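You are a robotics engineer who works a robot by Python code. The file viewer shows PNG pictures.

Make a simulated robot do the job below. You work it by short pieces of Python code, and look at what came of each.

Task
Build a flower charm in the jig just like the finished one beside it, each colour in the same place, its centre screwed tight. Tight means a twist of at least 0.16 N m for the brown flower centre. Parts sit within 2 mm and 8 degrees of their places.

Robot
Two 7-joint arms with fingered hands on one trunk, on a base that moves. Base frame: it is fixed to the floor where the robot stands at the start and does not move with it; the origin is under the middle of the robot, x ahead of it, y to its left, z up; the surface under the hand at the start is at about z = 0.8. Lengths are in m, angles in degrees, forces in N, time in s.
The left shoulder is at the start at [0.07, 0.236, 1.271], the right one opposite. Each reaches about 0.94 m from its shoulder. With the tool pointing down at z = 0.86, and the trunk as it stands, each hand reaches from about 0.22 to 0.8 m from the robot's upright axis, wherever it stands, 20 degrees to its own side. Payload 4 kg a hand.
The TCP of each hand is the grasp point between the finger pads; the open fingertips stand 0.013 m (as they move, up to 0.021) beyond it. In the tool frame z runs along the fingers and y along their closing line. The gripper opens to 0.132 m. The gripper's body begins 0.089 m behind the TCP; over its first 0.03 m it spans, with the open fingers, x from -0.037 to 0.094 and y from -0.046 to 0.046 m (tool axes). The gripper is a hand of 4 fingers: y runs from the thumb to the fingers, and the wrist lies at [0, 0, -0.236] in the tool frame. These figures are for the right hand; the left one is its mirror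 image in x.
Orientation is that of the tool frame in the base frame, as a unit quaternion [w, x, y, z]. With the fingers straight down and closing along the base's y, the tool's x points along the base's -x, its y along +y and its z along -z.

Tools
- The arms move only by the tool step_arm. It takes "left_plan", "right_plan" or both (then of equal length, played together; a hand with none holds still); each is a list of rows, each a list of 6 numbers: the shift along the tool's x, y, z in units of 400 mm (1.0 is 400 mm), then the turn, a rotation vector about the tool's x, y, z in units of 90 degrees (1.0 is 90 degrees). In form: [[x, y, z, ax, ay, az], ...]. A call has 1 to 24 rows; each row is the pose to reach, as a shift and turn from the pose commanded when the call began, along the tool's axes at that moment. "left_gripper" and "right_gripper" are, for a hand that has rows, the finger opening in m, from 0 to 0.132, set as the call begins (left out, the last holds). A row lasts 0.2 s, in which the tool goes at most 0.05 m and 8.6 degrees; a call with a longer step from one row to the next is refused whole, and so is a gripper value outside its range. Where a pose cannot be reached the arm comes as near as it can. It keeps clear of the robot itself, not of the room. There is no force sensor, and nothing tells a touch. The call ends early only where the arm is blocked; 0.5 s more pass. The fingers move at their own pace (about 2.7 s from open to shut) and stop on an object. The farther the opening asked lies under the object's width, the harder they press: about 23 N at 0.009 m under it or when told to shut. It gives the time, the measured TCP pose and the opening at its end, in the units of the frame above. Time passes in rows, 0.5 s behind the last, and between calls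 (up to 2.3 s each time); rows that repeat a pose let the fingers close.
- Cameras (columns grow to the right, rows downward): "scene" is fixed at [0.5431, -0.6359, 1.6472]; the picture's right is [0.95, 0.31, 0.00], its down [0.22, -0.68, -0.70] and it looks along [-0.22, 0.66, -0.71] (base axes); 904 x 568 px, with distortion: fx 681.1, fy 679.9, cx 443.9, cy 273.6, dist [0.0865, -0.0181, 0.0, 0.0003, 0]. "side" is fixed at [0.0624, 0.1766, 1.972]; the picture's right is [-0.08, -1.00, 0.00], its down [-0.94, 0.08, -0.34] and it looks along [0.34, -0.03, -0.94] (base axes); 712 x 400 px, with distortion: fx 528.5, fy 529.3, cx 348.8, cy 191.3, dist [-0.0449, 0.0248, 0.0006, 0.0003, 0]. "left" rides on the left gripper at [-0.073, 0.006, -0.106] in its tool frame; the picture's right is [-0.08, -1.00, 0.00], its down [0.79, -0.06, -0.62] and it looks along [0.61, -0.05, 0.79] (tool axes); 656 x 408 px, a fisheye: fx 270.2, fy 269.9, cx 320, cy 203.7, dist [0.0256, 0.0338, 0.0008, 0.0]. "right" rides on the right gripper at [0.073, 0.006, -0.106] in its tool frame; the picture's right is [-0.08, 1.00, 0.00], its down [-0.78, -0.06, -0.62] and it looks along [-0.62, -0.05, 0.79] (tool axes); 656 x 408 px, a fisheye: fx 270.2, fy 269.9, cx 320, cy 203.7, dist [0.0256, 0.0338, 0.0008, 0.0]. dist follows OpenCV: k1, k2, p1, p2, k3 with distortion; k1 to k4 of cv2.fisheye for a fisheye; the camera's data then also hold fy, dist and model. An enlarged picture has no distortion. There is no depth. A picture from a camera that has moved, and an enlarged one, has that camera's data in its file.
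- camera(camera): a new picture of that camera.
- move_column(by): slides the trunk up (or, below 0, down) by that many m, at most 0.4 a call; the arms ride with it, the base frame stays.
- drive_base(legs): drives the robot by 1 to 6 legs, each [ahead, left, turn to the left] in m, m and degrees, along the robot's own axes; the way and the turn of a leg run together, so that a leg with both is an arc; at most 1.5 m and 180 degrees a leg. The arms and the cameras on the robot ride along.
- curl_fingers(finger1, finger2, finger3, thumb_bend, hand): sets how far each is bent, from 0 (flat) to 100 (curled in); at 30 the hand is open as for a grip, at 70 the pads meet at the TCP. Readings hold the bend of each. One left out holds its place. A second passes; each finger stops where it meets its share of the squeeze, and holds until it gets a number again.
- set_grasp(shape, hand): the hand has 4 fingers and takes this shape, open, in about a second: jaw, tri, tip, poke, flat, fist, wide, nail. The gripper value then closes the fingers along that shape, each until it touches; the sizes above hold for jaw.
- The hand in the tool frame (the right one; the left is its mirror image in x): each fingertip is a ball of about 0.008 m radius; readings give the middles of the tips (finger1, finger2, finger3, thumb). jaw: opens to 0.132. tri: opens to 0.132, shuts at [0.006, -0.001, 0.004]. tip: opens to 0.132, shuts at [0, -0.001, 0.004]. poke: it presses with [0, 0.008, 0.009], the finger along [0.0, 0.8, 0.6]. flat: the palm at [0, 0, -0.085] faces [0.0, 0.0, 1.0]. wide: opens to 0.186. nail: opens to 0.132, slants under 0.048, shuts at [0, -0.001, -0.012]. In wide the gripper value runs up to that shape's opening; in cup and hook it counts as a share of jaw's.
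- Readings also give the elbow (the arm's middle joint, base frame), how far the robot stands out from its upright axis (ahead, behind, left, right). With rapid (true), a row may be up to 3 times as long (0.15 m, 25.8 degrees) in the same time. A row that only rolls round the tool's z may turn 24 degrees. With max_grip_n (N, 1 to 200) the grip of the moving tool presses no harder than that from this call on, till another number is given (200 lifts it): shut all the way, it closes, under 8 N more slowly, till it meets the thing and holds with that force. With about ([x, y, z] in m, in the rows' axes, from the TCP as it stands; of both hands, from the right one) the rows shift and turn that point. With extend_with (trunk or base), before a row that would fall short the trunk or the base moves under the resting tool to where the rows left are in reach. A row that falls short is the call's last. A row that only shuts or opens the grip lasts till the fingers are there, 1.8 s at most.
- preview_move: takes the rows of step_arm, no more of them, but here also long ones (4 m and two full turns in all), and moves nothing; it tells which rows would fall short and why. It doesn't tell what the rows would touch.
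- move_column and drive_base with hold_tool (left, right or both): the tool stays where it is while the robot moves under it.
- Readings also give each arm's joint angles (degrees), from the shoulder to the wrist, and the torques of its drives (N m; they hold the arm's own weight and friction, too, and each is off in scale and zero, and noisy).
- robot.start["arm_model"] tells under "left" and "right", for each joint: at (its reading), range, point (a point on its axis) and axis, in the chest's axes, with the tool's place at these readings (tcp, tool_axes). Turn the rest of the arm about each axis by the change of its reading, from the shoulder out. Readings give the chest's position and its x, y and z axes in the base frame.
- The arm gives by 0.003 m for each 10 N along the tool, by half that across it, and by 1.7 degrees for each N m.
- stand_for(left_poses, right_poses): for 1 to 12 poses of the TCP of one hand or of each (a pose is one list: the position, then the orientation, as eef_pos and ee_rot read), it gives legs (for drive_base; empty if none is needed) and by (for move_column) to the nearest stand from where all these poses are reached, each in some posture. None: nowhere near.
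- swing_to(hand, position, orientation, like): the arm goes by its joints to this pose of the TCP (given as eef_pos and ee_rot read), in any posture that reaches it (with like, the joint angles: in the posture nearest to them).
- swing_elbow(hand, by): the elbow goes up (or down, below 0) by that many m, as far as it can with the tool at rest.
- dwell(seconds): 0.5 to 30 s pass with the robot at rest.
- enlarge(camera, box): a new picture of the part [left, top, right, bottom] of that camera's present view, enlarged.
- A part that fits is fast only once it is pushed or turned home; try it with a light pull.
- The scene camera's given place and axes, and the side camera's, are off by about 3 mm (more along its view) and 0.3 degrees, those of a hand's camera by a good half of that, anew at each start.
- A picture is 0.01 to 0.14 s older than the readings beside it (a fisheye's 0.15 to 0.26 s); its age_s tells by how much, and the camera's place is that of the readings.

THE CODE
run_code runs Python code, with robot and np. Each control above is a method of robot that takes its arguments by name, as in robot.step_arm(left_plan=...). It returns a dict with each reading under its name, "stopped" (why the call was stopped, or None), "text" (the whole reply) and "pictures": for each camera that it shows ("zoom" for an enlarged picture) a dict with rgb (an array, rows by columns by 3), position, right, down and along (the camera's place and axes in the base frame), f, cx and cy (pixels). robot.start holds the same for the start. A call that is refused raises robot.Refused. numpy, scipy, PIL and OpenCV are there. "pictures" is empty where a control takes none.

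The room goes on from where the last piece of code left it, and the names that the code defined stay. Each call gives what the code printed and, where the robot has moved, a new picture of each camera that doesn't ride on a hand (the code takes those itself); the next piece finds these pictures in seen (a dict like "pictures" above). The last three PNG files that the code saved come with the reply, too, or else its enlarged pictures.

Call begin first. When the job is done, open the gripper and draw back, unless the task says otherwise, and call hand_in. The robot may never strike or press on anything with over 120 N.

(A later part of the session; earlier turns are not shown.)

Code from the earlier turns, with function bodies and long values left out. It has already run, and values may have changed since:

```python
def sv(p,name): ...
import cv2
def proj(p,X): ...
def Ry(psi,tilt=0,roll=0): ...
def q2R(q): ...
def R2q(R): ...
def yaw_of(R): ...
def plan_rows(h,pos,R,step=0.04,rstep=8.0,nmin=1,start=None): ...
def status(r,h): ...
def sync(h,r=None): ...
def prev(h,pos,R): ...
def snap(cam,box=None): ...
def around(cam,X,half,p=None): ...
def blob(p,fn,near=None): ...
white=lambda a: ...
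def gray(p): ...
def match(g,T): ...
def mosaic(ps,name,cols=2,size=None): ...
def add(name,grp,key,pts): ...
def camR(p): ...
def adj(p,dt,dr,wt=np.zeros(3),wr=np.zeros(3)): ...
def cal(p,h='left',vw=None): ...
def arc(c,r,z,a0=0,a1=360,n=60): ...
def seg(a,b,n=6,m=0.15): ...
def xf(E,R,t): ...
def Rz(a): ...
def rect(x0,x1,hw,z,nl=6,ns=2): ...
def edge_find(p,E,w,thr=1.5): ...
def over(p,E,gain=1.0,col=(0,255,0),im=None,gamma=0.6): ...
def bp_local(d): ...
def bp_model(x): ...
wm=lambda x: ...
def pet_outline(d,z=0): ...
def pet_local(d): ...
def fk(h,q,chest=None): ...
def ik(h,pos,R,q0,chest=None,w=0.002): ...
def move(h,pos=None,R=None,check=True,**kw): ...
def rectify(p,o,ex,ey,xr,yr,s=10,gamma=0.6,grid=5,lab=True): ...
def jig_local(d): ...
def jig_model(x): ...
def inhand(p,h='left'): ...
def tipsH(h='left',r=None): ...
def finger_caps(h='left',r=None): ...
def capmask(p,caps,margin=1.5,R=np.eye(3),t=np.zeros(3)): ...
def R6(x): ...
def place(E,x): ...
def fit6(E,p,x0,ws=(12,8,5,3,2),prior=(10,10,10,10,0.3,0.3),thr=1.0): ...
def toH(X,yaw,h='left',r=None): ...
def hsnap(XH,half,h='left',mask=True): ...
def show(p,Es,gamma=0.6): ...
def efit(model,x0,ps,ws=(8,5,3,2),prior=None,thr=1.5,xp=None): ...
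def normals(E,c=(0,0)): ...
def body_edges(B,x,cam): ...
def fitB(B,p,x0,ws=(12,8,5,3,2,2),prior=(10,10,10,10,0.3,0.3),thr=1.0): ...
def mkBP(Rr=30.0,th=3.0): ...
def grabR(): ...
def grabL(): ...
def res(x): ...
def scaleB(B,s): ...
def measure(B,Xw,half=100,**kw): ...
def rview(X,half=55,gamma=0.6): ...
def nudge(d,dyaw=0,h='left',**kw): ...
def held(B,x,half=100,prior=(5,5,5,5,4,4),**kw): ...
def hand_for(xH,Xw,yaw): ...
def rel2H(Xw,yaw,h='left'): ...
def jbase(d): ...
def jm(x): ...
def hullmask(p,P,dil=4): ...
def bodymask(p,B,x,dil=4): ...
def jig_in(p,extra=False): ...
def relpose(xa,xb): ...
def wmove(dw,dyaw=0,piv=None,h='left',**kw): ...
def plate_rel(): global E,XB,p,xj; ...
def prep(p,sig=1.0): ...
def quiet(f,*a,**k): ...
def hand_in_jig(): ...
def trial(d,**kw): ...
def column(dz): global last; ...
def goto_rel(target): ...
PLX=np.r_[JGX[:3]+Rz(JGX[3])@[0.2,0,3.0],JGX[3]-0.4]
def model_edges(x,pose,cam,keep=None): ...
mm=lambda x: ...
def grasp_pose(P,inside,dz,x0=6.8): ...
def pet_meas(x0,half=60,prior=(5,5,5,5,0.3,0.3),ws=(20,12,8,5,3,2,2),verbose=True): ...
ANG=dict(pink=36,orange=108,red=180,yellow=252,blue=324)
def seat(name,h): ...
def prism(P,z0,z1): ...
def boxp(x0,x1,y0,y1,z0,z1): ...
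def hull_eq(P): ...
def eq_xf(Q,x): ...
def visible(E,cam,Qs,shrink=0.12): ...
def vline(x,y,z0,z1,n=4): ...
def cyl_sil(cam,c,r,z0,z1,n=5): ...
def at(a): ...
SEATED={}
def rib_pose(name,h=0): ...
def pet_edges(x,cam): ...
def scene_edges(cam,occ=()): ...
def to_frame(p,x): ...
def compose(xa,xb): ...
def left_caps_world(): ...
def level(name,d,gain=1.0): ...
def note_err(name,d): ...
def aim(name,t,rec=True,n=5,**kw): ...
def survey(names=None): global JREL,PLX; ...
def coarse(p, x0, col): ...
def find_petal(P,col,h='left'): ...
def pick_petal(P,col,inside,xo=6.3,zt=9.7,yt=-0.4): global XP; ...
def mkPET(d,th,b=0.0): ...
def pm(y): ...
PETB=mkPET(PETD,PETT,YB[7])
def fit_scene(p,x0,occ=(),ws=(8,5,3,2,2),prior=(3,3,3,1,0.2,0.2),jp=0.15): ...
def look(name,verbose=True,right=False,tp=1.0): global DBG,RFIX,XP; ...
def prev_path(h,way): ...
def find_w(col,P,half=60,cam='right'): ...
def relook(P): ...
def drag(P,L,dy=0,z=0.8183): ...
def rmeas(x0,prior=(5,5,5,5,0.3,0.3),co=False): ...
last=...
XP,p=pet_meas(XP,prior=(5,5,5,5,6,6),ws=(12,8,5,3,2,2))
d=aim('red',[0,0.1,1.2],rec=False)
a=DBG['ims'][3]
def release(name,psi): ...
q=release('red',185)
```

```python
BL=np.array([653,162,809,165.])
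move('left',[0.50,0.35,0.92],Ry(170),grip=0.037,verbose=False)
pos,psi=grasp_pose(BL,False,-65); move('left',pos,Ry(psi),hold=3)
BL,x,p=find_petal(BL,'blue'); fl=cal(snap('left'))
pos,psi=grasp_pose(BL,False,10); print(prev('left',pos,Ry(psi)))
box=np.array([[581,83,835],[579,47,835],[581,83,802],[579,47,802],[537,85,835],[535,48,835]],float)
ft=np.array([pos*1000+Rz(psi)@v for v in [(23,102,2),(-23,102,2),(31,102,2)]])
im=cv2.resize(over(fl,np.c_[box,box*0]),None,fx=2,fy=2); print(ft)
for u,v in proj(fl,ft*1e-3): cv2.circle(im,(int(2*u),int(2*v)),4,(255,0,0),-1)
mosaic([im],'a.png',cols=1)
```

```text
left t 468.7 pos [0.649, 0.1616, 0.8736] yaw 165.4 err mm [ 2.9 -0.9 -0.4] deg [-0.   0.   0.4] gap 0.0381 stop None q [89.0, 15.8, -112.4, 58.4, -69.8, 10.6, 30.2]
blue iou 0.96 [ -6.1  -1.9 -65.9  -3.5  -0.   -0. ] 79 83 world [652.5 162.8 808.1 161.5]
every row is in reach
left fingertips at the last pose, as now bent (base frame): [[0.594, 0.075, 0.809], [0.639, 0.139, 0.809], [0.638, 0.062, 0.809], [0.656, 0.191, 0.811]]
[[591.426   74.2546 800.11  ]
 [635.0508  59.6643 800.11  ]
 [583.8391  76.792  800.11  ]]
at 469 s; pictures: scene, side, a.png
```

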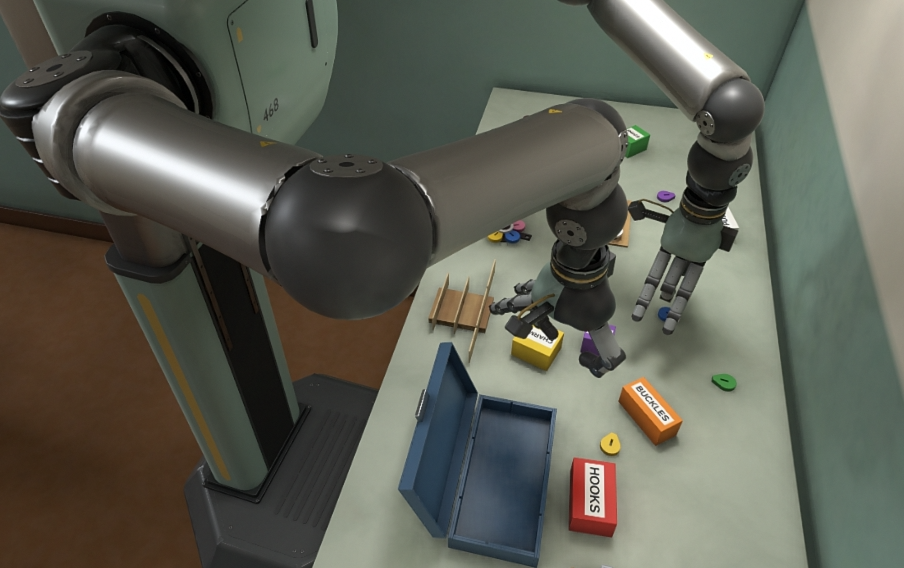

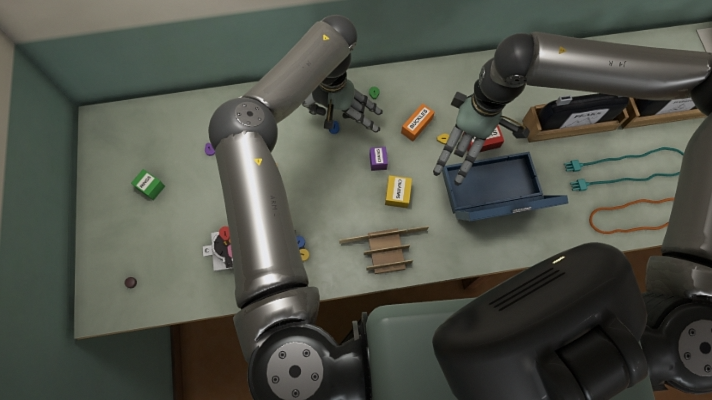

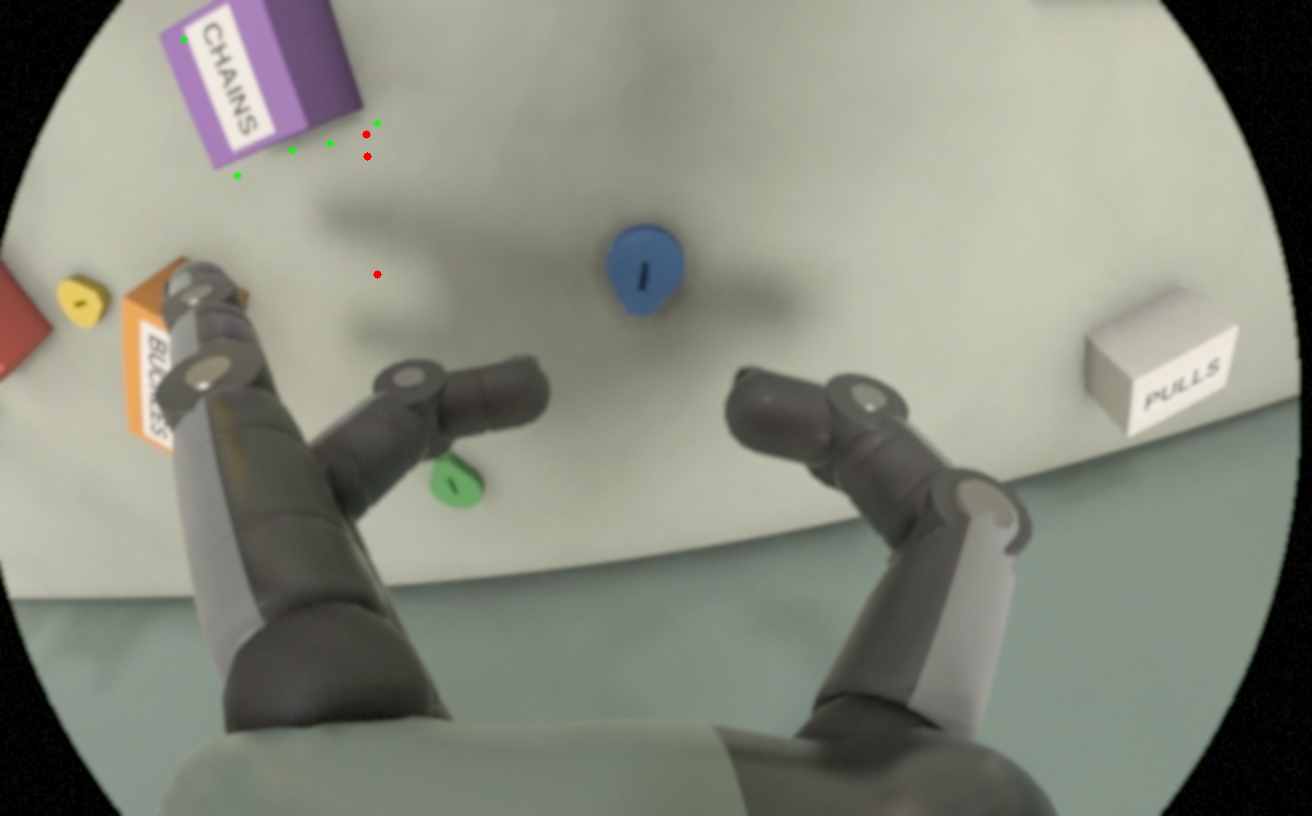

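```python
p=pick_petal(BL,'blue',False,xo=7.0,zt=10.4)
sv({'rgb':show(p,[body_edges(PETB,XP,p['position'])])},'b.png')
assert XP[2]>8.3 and abs(XP[4])<11 and abs(XP[5])<8
move('left',[0.63,0.21,0.86],Ry(160),step=0.015,verbose=False)
move('left',[0.46,0.39,0.885],Ry(152),step=0.028,verbose=False)
XP,p=pet_meas(XP,prior=(5,5,5,5,6,6),ws=(12,8,5,3,2,2))
move('left',[0.37,0.45,0.885],step=0.025,verbose=False)
pos,R=hand_for(XP,*seat('blue',32)); move('left',pos,R,step=0.015,rstep=5)
XP,p=pet_meas(XP,prior=(5,5,5,5,6,6),ws=(12,8,5,3,2,2))
pos,R=hand_for(XP,*seat('blue',17)); move('left',pos,R,step=0.008,hold=3)
d=look('blue'); mosaic([DBG['ims'][0]]+DBG['ims'][2:],'a.png')
```

```text
blue iou 0.98 [-9.4  0.2 -9.8  0.4 -0.  -0. ] 81 87 world [654.5 161.5 808.3 161.9]
petal [-4.86  0.08  5.6   0.46 -0.03  0.01] 87 82 0.29 [0.14 0.03 0.2  0.38 0.27 0.26]
petal [-7.46  0.07 10.88 -0.4   0.07 -0.1 ] 88 68 0.45 [0.16 0.04 0.22 0.44 0.28 0.26]
petal [-8.   -1.94  9.36  1.25  5.13  0.03] 71 58 0.29 [0.29 0.06 0.43 0.49 0.74 0.72]
petal [-8.17 -2.22  8.83 -0.11  8.35  1.33] 70 59 0.36 [0.25 0.05 0.36 0.53 0.77 0.7 ]
left t 479.1 pos [0.6491, 0.1643, 0.8134] yaw 161.8 err mm [ 2.7  0.9 -0.1] deg [ 0.1 -0.1  0.3] gap 0.0197 stop None q [82.8, 12.7, -114.8, 51.0, -64.6, 10.2, 24.0]
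[[ 22.8  89.6   1.8]
 [  0.1  16.6  10.5]
 [-22.3  86.7  -0.1]
 [ -0.2 -22.6  12.5]]
petal [-8.47 -2.36  8.58 -0.48  7.91  2.33] 69 66 0.25 [0.26 0.05 0.39 0.47 0.74 0.68]
left t 486.8 pos [0.3438, 0.4384, 0.8683] yaw 150.4 err mm [1.  0.8 1. ] deg [-0.2 -0.3  0.2] gap 0.0195 stop None q [94.9, 82.7, -120.1, 124.8, -71.9, -21.2, 10.9]
petal [-8.12 -2.37  8.96 -0.47  8.2   2.39] 69 60 0.38 [0.24 0.06 0.35 0.52 0.78 0.59]
left t 487.9 pos [0.3442, 0.4375, 0.8516] yaw 150.4 err mm [ 1.1  0.  -0.3] deg [ 0.1 -0.   0.2] gap 0.0195 stop None q [91.1, 80.9, -120.2, 123.0, -68.6, -23.1, 10.3]
slot bottom [ 0.33 -1.05 19.41] ang [ 0.6 -0.8  0.2] | jig [ 0.27 -0.07  0.34] inl 372 561 59 69 XP [-8.1 -2.4  9.1 -0.7  7.4  2.5]
at 488 s; pictures: scene, side, b.png, a.png
```

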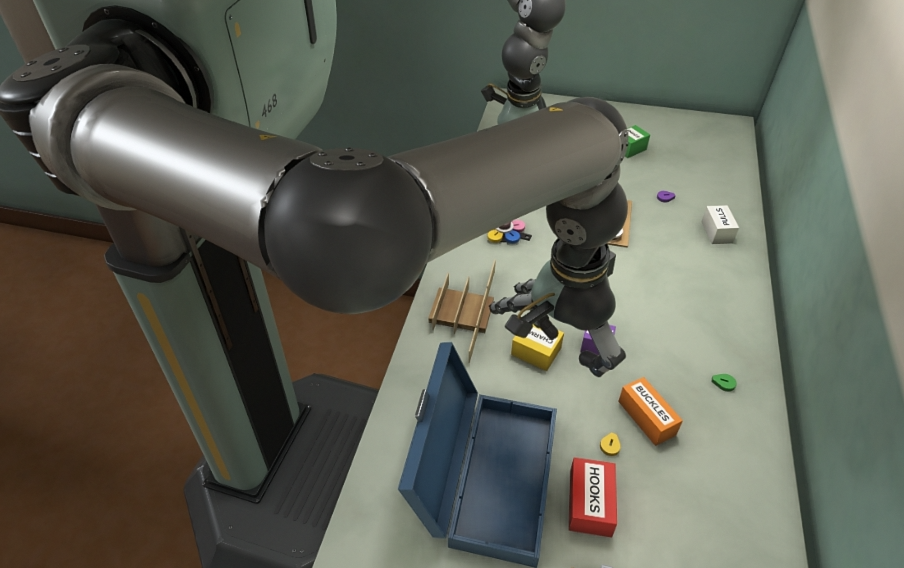

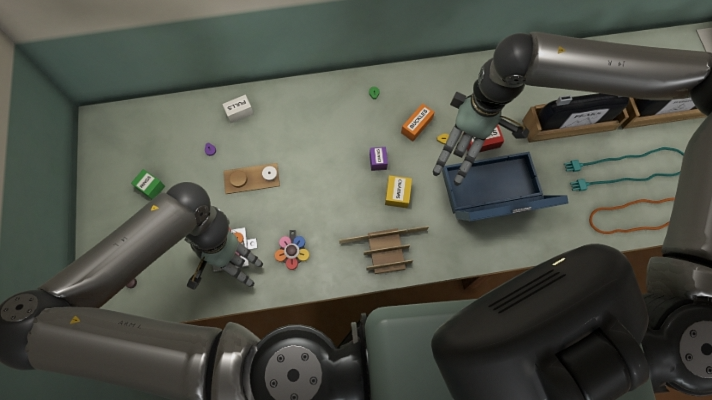

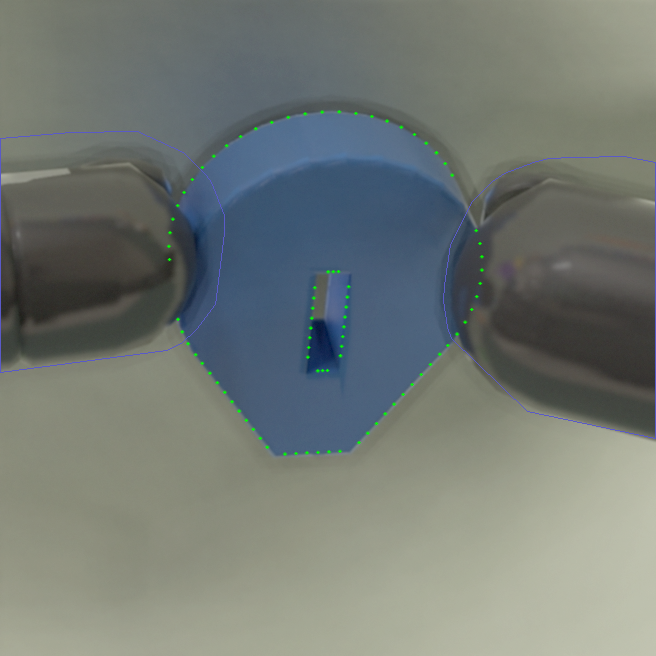

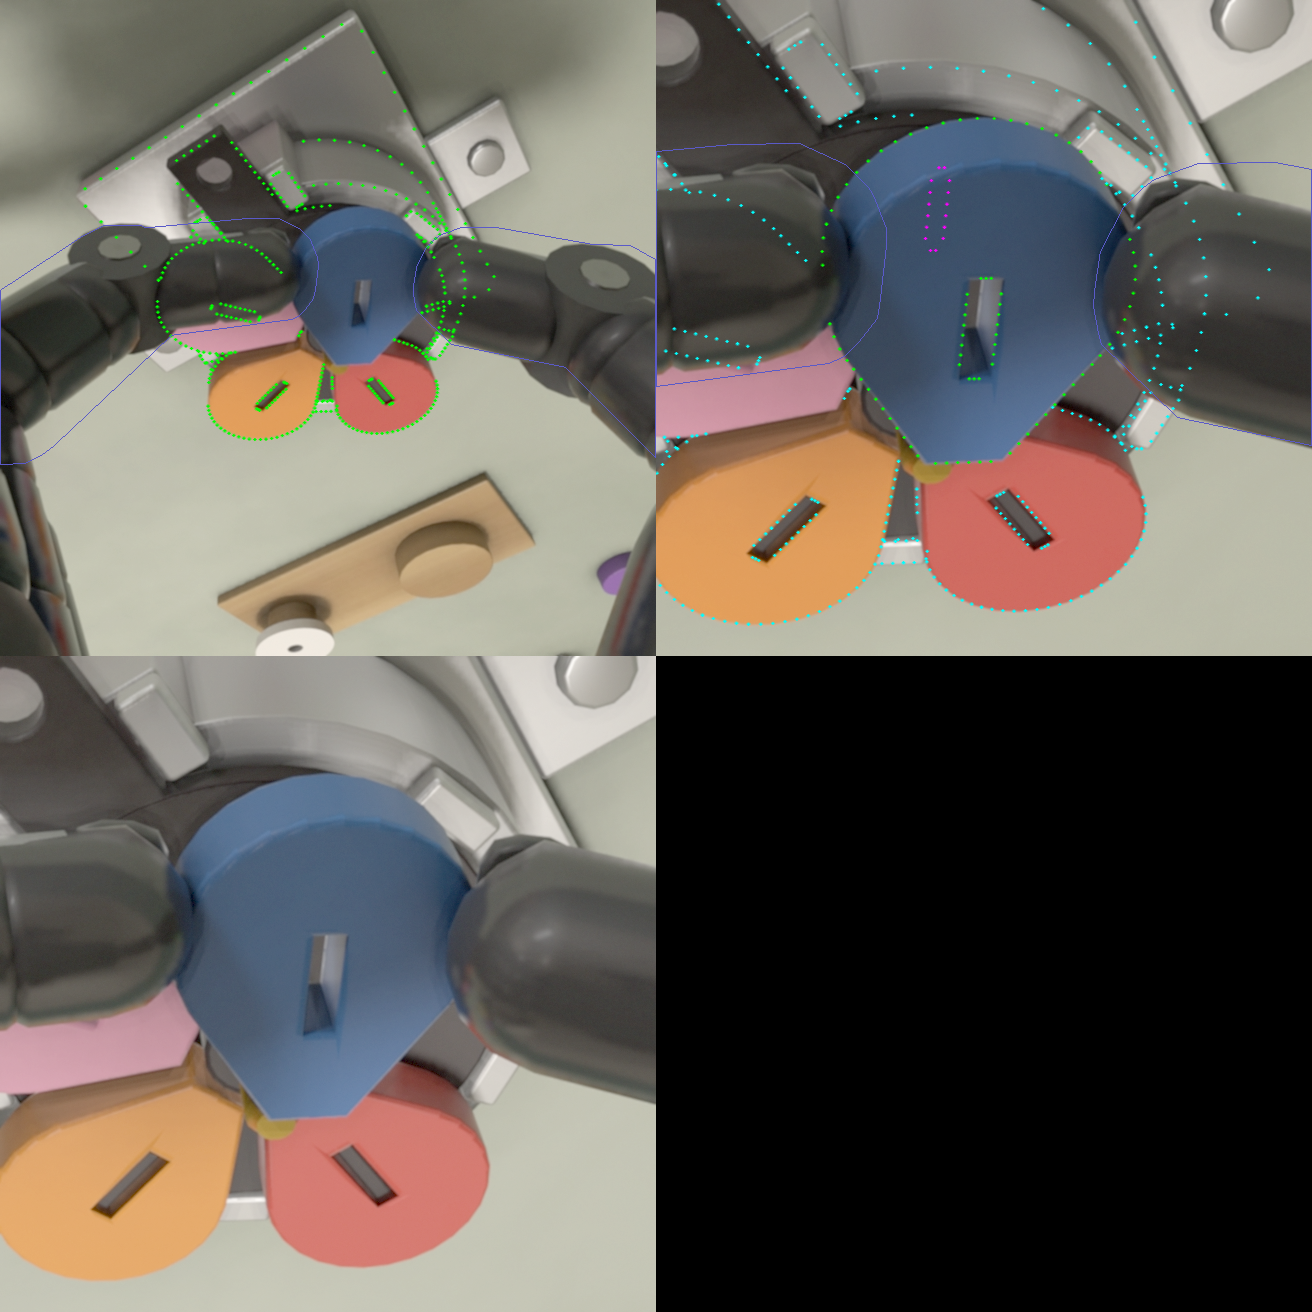

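```python
ER=[]; note_err('blue',d)
d=aim('blue',[0,0,11.5]); print(d)
d=aim('blue',[0,0,8.6]); print(d)
mosaic(DBG['ims'],'a.png')
```

```text
[0, 0, 11.5] -> slot bottom [-0.37  0.46 10.69] ang [ 0.4 -0.5  0.4] | jig [ 0.22 -0.11  0.18] inl 428 598 62 69 XP [-8.2 -2.4  9.  -0.8  7.7  2.7]
[-0.3725  0.4599 10.6935  0.4119 -0.5181  0.4113]
[0, 0, 8.6] -> slot bottom [-0.2  -0.17  7.58] ang [ 0.4 -0.5  0.6] | jig [ 0.21 -0.15  0.19] inl 412 579 64 69 XP [-8.2 -2.4  9.  -0.8  7.7  3. ]
[-0.1961 -0.1681  7.5827  0.3515 -0.4743  0.6295]
at 490 s; pictures: scene, side, a.png
```

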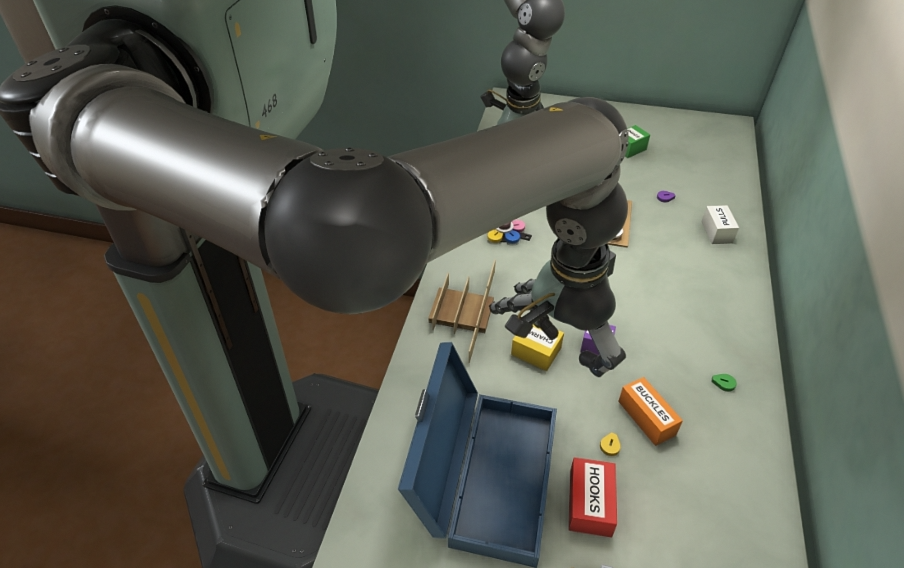

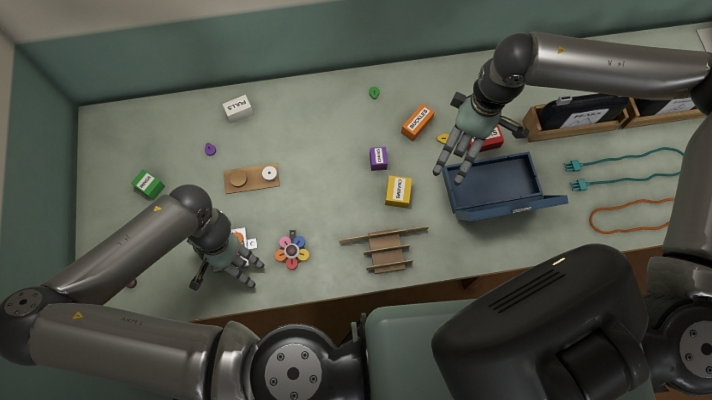

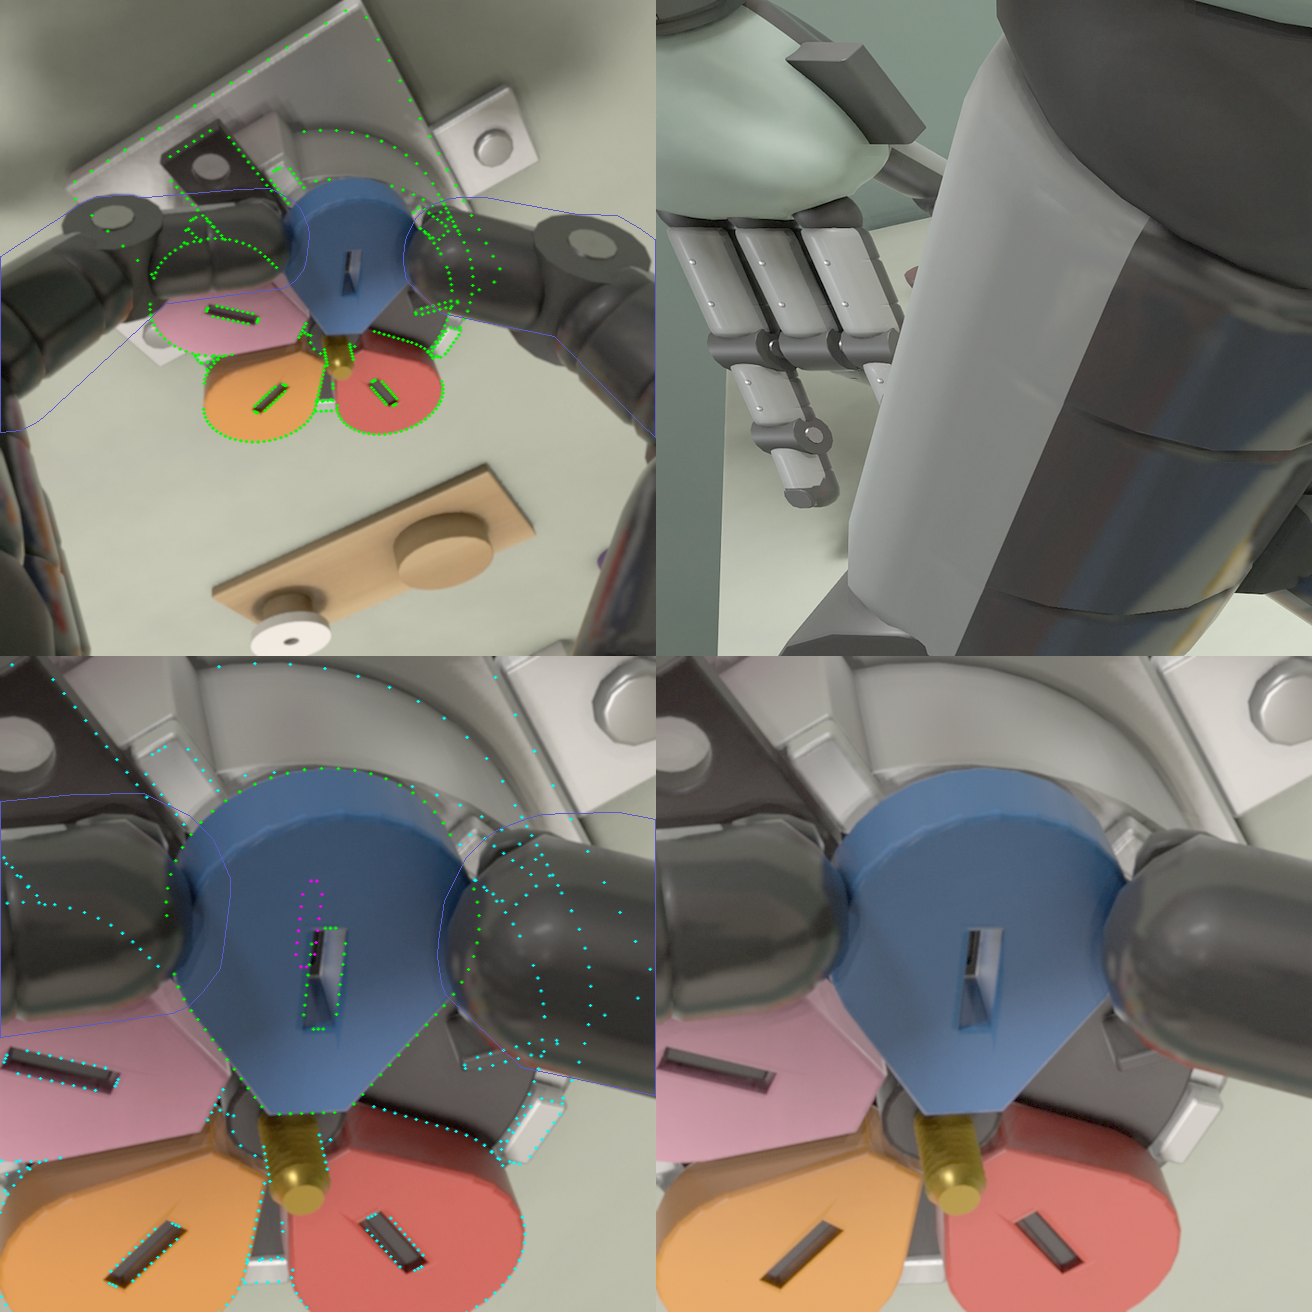

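```python
d=aim('blue',[0,0,5.5],rec=False); print(d)
i1=DBG['ims'][-1]
if d[2]<6.0 and abs(d[3])<3 and abs(d[4])<3:
    d=aim('blue',[0,0,3.5],rec=False); print(d)
mosaic([i1]+DBG['ims'][-2:],'a.png')
```

```text
[0, 0, 5.5] -> slot bottom [0.17 0.01 5.46] ang [ 0.4 -0.3  0.3] | jig [ 0.1  -0.24 -0.26] inl 419 562 62 69 XP [-8.2 -2.5  8.9 -0.8  7.9  2.7]
[ 0.1726  0.007   5.4605  0.3785 -0.3494  0.3156]
[0, 0, 3.5] -> slot bottom [ 0.26 -0.46  3.73] ang [ 0.5 -0.1  0.3] | jig [ 0.16 -0.12 -0.14] inl 409 544 60 69 XP [-8.2 -2.5  9.1 -0.9  8.2  2.6]
[ 0.2609 -0.4582  3.7307  0.5478 -0.1366  0.2597]
at 492 s; pictures: scene, side, a.png
```

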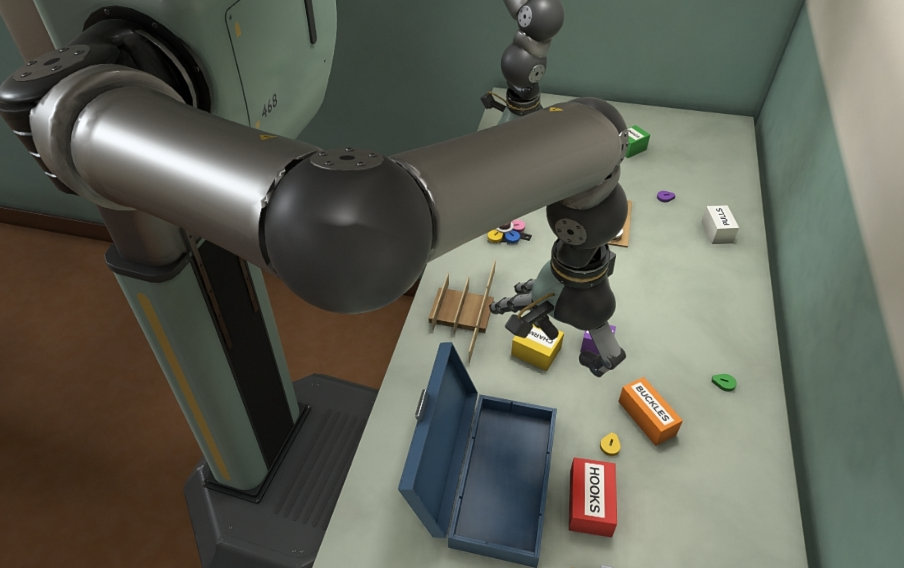

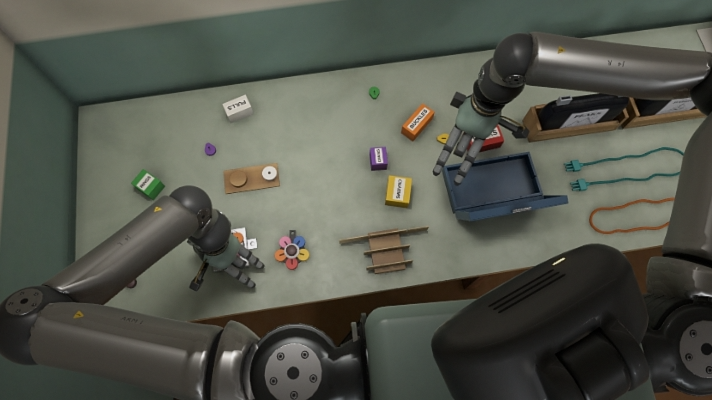

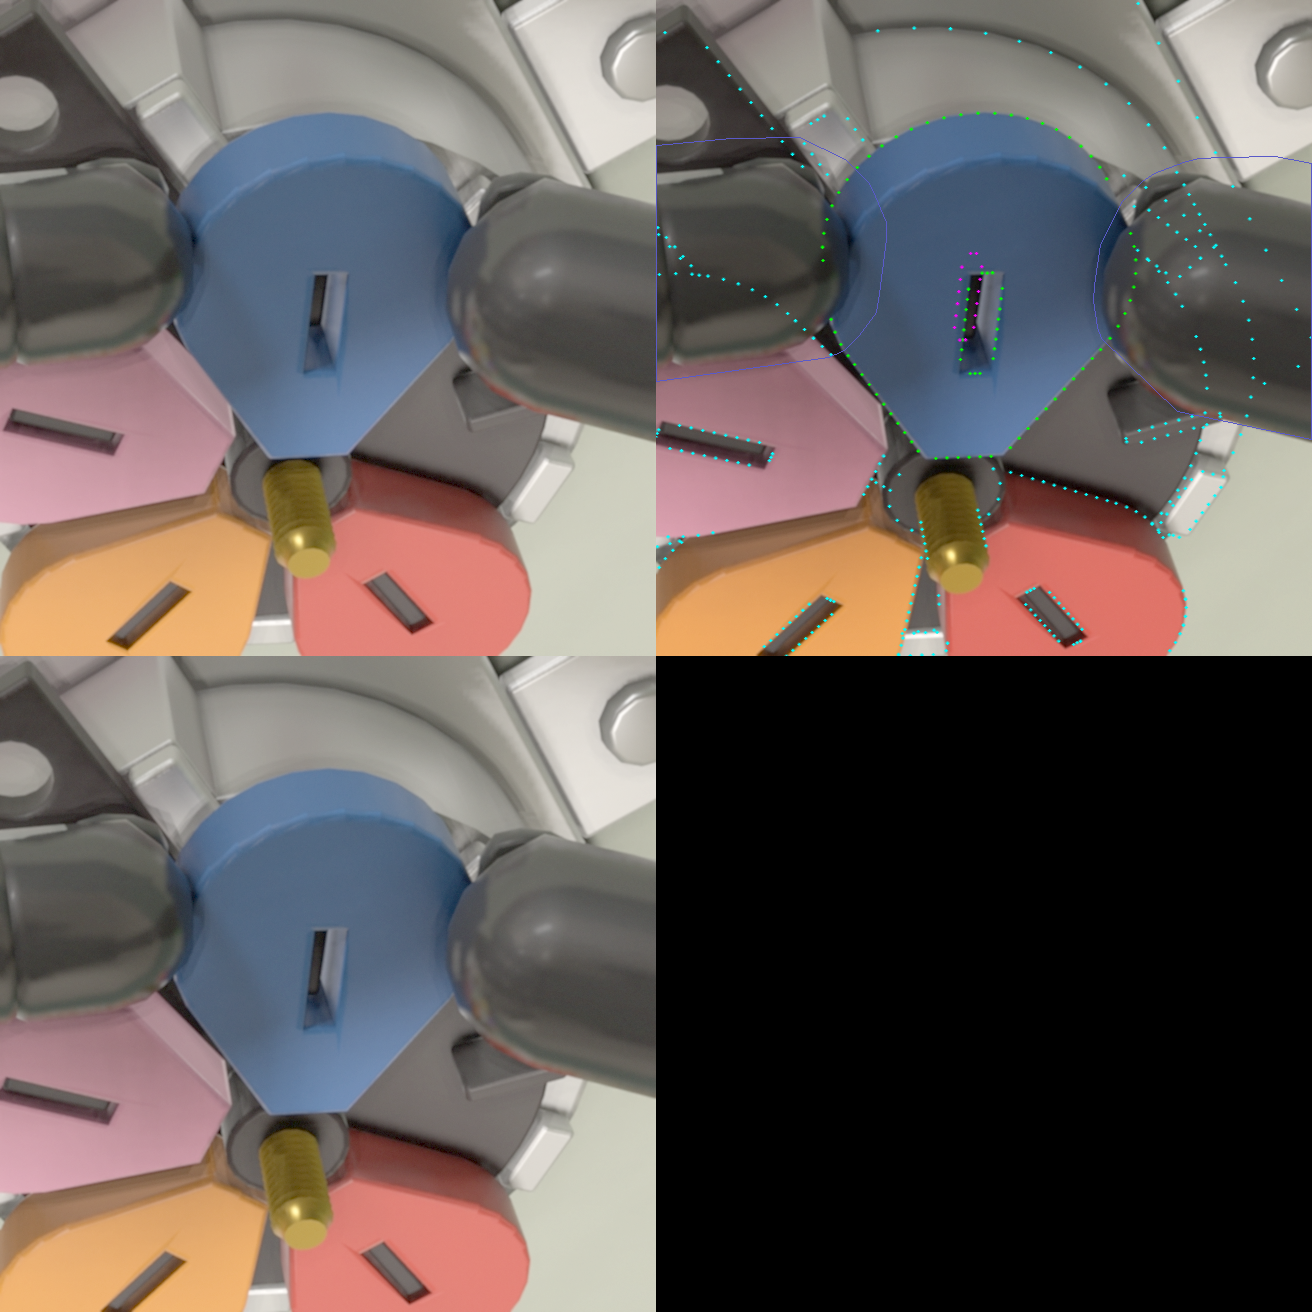

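```python
d=aim('blue',[0,0,1.2],rec=False); print(d)
release('blue',150)
mosaic(survey(),'a.png')
```

```text
[0, 0, 1.2] -> slot bottom [ 0.61 -0.23  1.26] ang [ 0.3 -0.1  1.5] | jig [ 0.31 -0.18  0.28] inl 400 554 60 69 XP [-8.2 -2.3  9.5 -2.   8.2  4. ]
[ 0.6054 -0.2332  1.2553  0.2717 -0.1053  1.5294]
left t 500.9 pos [0.3734, 0.422, 0.8804] yaw 150.0 err mm [1.4 0.  0.4] deg [ 0.2 -0.2 -0. ] gap 0.0884 stop None q [93.2, 80.7, -114.9, 118.7, -70.5, -10.3, 6.2]
JREL [-0.56 -0.02 -3.    0.03  0.    0.  ] PLX [371.7 422.3 836.4 184.3] 367 589
orange [-0.18 -0.03  0.07  0.63 -0.02 -0.18] 79 87
pink [ 0.17 -0.01  0.18 -0.25  0.07 -0.07] 78 88
red [-0.43 -0.04  0.04  1.86 -0.06 -0.04] 83 87
blue [-0.13 -0.24  0.3   0.3   0.13 -0.13] 82 88
at 501 s; pictures: scene, side, a.png
```

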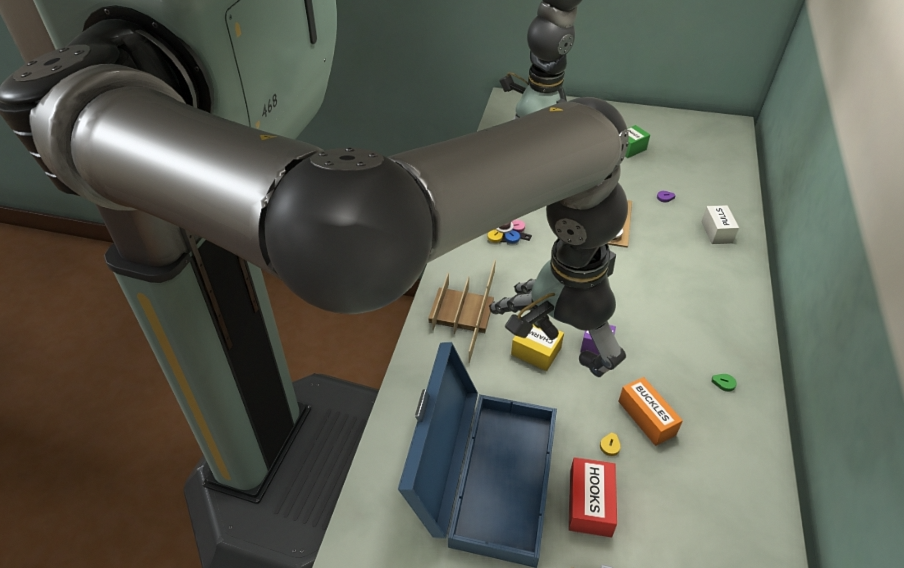

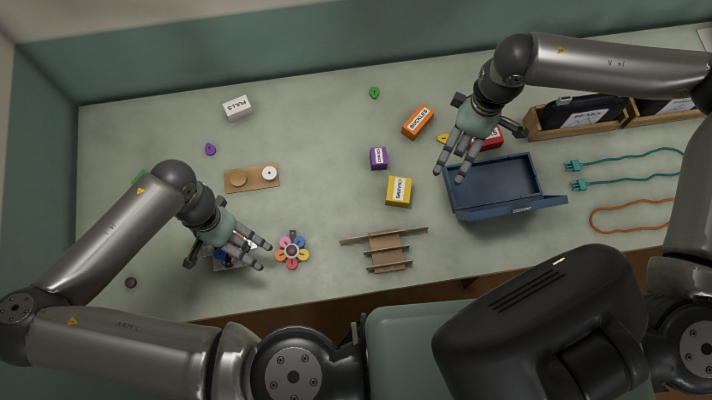

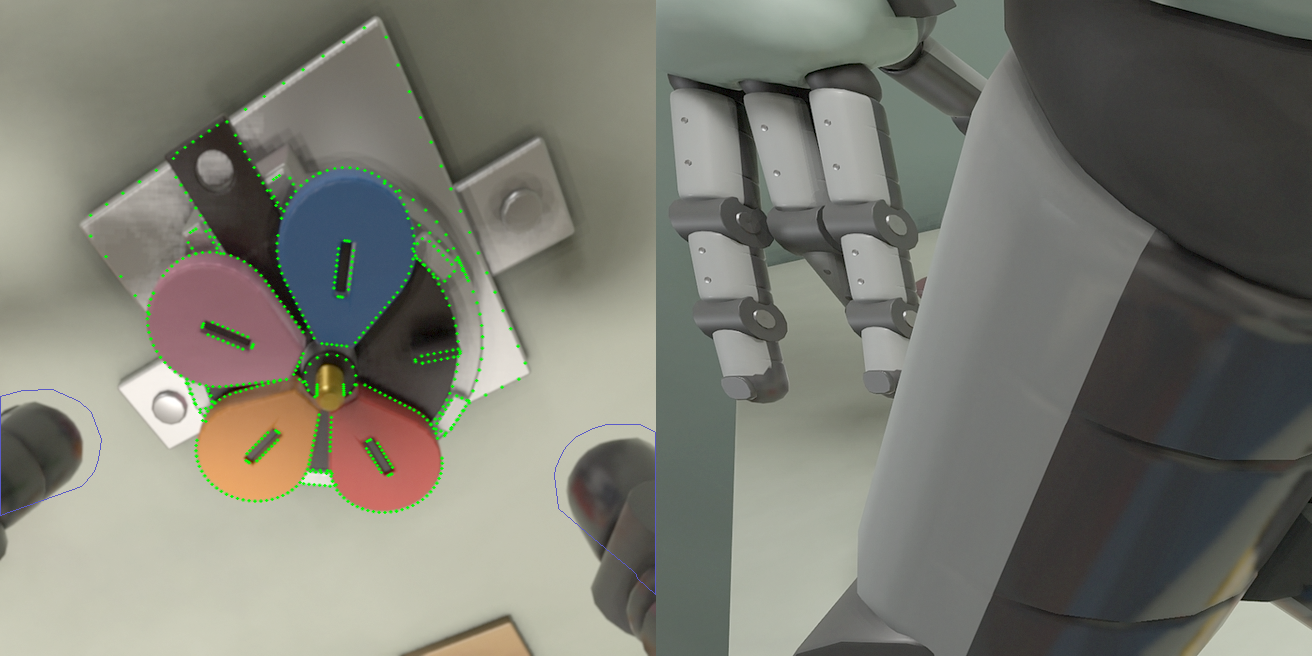

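```python
import inspect
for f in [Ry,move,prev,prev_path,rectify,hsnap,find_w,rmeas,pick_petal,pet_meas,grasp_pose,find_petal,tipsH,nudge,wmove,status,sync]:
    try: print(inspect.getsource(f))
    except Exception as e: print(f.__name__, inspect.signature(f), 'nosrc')
print({k:v for k,v in last.items() if k not in('pictures','text')})
```

```text
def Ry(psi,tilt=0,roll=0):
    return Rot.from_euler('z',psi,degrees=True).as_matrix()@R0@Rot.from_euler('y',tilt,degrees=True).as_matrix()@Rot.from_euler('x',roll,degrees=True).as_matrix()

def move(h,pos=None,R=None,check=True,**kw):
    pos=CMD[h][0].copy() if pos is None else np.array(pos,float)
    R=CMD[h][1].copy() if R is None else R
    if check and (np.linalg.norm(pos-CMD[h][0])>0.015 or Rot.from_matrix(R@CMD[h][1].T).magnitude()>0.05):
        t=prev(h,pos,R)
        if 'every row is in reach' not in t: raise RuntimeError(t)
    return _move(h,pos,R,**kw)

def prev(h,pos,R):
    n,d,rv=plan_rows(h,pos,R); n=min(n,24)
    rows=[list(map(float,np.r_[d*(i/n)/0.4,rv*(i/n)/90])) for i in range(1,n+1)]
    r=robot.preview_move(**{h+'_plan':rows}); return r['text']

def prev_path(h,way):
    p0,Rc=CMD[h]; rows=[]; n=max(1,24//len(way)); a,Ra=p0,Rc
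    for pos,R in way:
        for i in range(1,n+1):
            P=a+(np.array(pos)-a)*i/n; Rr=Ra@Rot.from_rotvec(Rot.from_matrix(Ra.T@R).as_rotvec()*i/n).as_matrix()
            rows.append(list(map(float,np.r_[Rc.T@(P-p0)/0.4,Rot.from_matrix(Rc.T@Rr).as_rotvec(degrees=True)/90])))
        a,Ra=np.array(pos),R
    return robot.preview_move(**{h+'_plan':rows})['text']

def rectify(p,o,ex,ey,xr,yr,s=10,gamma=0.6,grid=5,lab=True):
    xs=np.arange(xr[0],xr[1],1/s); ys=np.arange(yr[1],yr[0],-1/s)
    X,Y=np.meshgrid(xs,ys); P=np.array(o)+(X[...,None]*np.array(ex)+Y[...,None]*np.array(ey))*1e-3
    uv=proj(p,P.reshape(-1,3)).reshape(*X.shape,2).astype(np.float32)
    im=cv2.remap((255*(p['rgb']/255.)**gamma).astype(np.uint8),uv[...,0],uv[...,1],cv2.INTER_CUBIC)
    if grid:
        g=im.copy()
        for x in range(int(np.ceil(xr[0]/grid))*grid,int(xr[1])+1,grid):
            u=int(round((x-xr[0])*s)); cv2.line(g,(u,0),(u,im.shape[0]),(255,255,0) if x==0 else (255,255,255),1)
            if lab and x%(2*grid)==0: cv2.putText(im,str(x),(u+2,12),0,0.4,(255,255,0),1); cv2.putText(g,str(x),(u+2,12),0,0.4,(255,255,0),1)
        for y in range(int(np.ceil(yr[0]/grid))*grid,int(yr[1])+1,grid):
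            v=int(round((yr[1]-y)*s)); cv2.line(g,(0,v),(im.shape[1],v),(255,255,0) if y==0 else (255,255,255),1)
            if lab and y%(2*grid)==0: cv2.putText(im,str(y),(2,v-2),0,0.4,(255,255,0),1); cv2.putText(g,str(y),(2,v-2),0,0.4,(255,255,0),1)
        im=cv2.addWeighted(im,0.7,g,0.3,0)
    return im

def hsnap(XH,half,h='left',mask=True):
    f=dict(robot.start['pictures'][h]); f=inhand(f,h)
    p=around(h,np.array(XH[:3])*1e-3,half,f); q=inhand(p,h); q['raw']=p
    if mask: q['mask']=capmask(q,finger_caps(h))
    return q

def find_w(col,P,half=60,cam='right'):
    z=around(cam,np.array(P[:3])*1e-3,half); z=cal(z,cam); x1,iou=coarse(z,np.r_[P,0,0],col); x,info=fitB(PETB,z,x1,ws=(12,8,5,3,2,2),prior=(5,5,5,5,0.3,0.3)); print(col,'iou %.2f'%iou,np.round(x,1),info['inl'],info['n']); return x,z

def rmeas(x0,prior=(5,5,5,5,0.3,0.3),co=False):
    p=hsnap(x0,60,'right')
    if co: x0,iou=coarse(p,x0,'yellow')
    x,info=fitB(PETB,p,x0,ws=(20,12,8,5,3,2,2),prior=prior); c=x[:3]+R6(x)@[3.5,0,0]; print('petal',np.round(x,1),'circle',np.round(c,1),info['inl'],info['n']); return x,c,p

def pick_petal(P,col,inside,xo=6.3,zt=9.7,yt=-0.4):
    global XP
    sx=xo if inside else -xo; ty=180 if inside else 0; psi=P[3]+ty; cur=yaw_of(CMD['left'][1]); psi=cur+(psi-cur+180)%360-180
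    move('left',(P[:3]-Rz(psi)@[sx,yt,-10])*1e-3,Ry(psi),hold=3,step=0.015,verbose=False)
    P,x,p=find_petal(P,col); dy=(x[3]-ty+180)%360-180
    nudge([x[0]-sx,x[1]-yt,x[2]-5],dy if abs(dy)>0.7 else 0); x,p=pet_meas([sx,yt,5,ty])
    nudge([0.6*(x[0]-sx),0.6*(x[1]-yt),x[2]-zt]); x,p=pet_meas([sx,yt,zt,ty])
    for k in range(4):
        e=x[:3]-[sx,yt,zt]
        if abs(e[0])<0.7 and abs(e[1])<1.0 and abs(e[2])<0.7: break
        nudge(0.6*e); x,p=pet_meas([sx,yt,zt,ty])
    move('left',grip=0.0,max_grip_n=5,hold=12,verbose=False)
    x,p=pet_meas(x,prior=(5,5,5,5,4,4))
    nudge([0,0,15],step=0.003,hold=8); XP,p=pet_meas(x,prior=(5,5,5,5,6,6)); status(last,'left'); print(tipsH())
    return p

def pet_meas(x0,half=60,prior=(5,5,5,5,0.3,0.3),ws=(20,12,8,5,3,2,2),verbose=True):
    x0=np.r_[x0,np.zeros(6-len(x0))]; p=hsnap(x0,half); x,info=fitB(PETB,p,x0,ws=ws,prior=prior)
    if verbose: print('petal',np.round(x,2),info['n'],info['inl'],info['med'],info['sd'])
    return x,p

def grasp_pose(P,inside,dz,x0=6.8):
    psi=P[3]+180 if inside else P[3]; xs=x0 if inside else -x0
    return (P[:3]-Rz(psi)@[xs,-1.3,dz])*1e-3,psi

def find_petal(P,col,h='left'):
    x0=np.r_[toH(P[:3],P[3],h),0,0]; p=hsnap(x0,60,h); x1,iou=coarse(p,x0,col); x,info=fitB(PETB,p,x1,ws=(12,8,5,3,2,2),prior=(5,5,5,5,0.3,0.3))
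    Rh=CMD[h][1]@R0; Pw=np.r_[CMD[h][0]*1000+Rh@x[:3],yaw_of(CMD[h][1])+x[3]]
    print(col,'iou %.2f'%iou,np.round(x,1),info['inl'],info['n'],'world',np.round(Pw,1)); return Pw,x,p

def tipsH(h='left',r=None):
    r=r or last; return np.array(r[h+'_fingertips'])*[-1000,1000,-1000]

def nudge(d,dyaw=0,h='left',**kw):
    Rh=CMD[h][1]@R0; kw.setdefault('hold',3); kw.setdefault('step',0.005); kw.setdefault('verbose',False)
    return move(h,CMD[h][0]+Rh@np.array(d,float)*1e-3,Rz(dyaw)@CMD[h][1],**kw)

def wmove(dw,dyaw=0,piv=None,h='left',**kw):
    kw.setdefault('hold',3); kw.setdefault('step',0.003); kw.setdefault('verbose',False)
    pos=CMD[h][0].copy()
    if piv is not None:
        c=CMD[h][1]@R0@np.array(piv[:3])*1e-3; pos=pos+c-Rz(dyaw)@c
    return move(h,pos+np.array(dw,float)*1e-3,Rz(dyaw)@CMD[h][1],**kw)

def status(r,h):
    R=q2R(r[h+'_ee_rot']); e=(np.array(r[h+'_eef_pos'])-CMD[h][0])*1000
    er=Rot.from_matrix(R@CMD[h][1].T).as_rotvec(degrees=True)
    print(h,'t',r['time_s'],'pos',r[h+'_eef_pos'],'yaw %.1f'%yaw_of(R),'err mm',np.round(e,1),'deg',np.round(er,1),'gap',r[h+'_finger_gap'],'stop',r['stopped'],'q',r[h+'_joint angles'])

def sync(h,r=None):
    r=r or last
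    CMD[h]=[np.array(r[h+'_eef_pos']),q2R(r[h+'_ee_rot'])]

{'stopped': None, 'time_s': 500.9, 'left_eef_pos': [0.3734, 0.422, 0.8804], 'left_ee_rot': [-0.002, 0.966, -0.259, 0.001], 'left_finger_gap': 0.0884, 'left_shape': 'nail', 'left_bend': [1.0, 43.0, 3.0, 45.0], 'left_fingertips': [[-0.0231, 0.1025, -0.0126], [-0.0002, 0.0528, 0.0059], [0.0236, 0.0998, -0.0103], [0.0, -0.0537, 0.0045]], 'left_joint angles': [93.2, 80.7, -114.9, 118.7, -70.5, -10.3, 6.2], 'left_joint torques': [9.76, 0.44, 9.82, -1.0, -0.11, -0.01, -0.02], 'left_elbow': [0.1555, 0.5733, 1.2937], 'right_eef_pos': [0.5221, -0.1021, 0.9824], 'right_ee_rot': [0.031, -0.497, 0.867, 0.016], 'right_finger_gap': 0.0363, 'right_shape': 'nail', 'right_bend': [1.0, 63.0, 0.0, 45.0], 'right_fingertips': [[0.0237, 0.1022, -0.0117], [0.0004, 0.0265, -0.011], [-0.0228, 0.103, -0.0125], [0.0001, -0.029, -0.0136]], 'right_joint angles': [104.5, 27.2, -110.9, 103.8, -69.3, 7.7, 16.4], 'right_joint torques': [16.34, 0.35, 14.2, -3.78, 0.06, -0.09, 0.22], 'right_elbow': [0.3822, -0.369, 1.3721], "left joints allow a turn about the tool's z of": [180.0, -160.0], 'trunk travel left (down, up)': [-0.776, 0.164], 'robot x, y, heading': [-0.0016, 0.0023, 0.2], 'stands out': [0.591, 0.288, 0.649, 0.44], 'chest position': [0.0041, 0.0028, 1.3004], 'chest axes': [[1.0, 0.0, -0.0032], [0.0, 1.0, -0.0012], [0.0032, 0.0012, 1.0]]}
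at 501 s; pictures: none, as the robot has not moved
```

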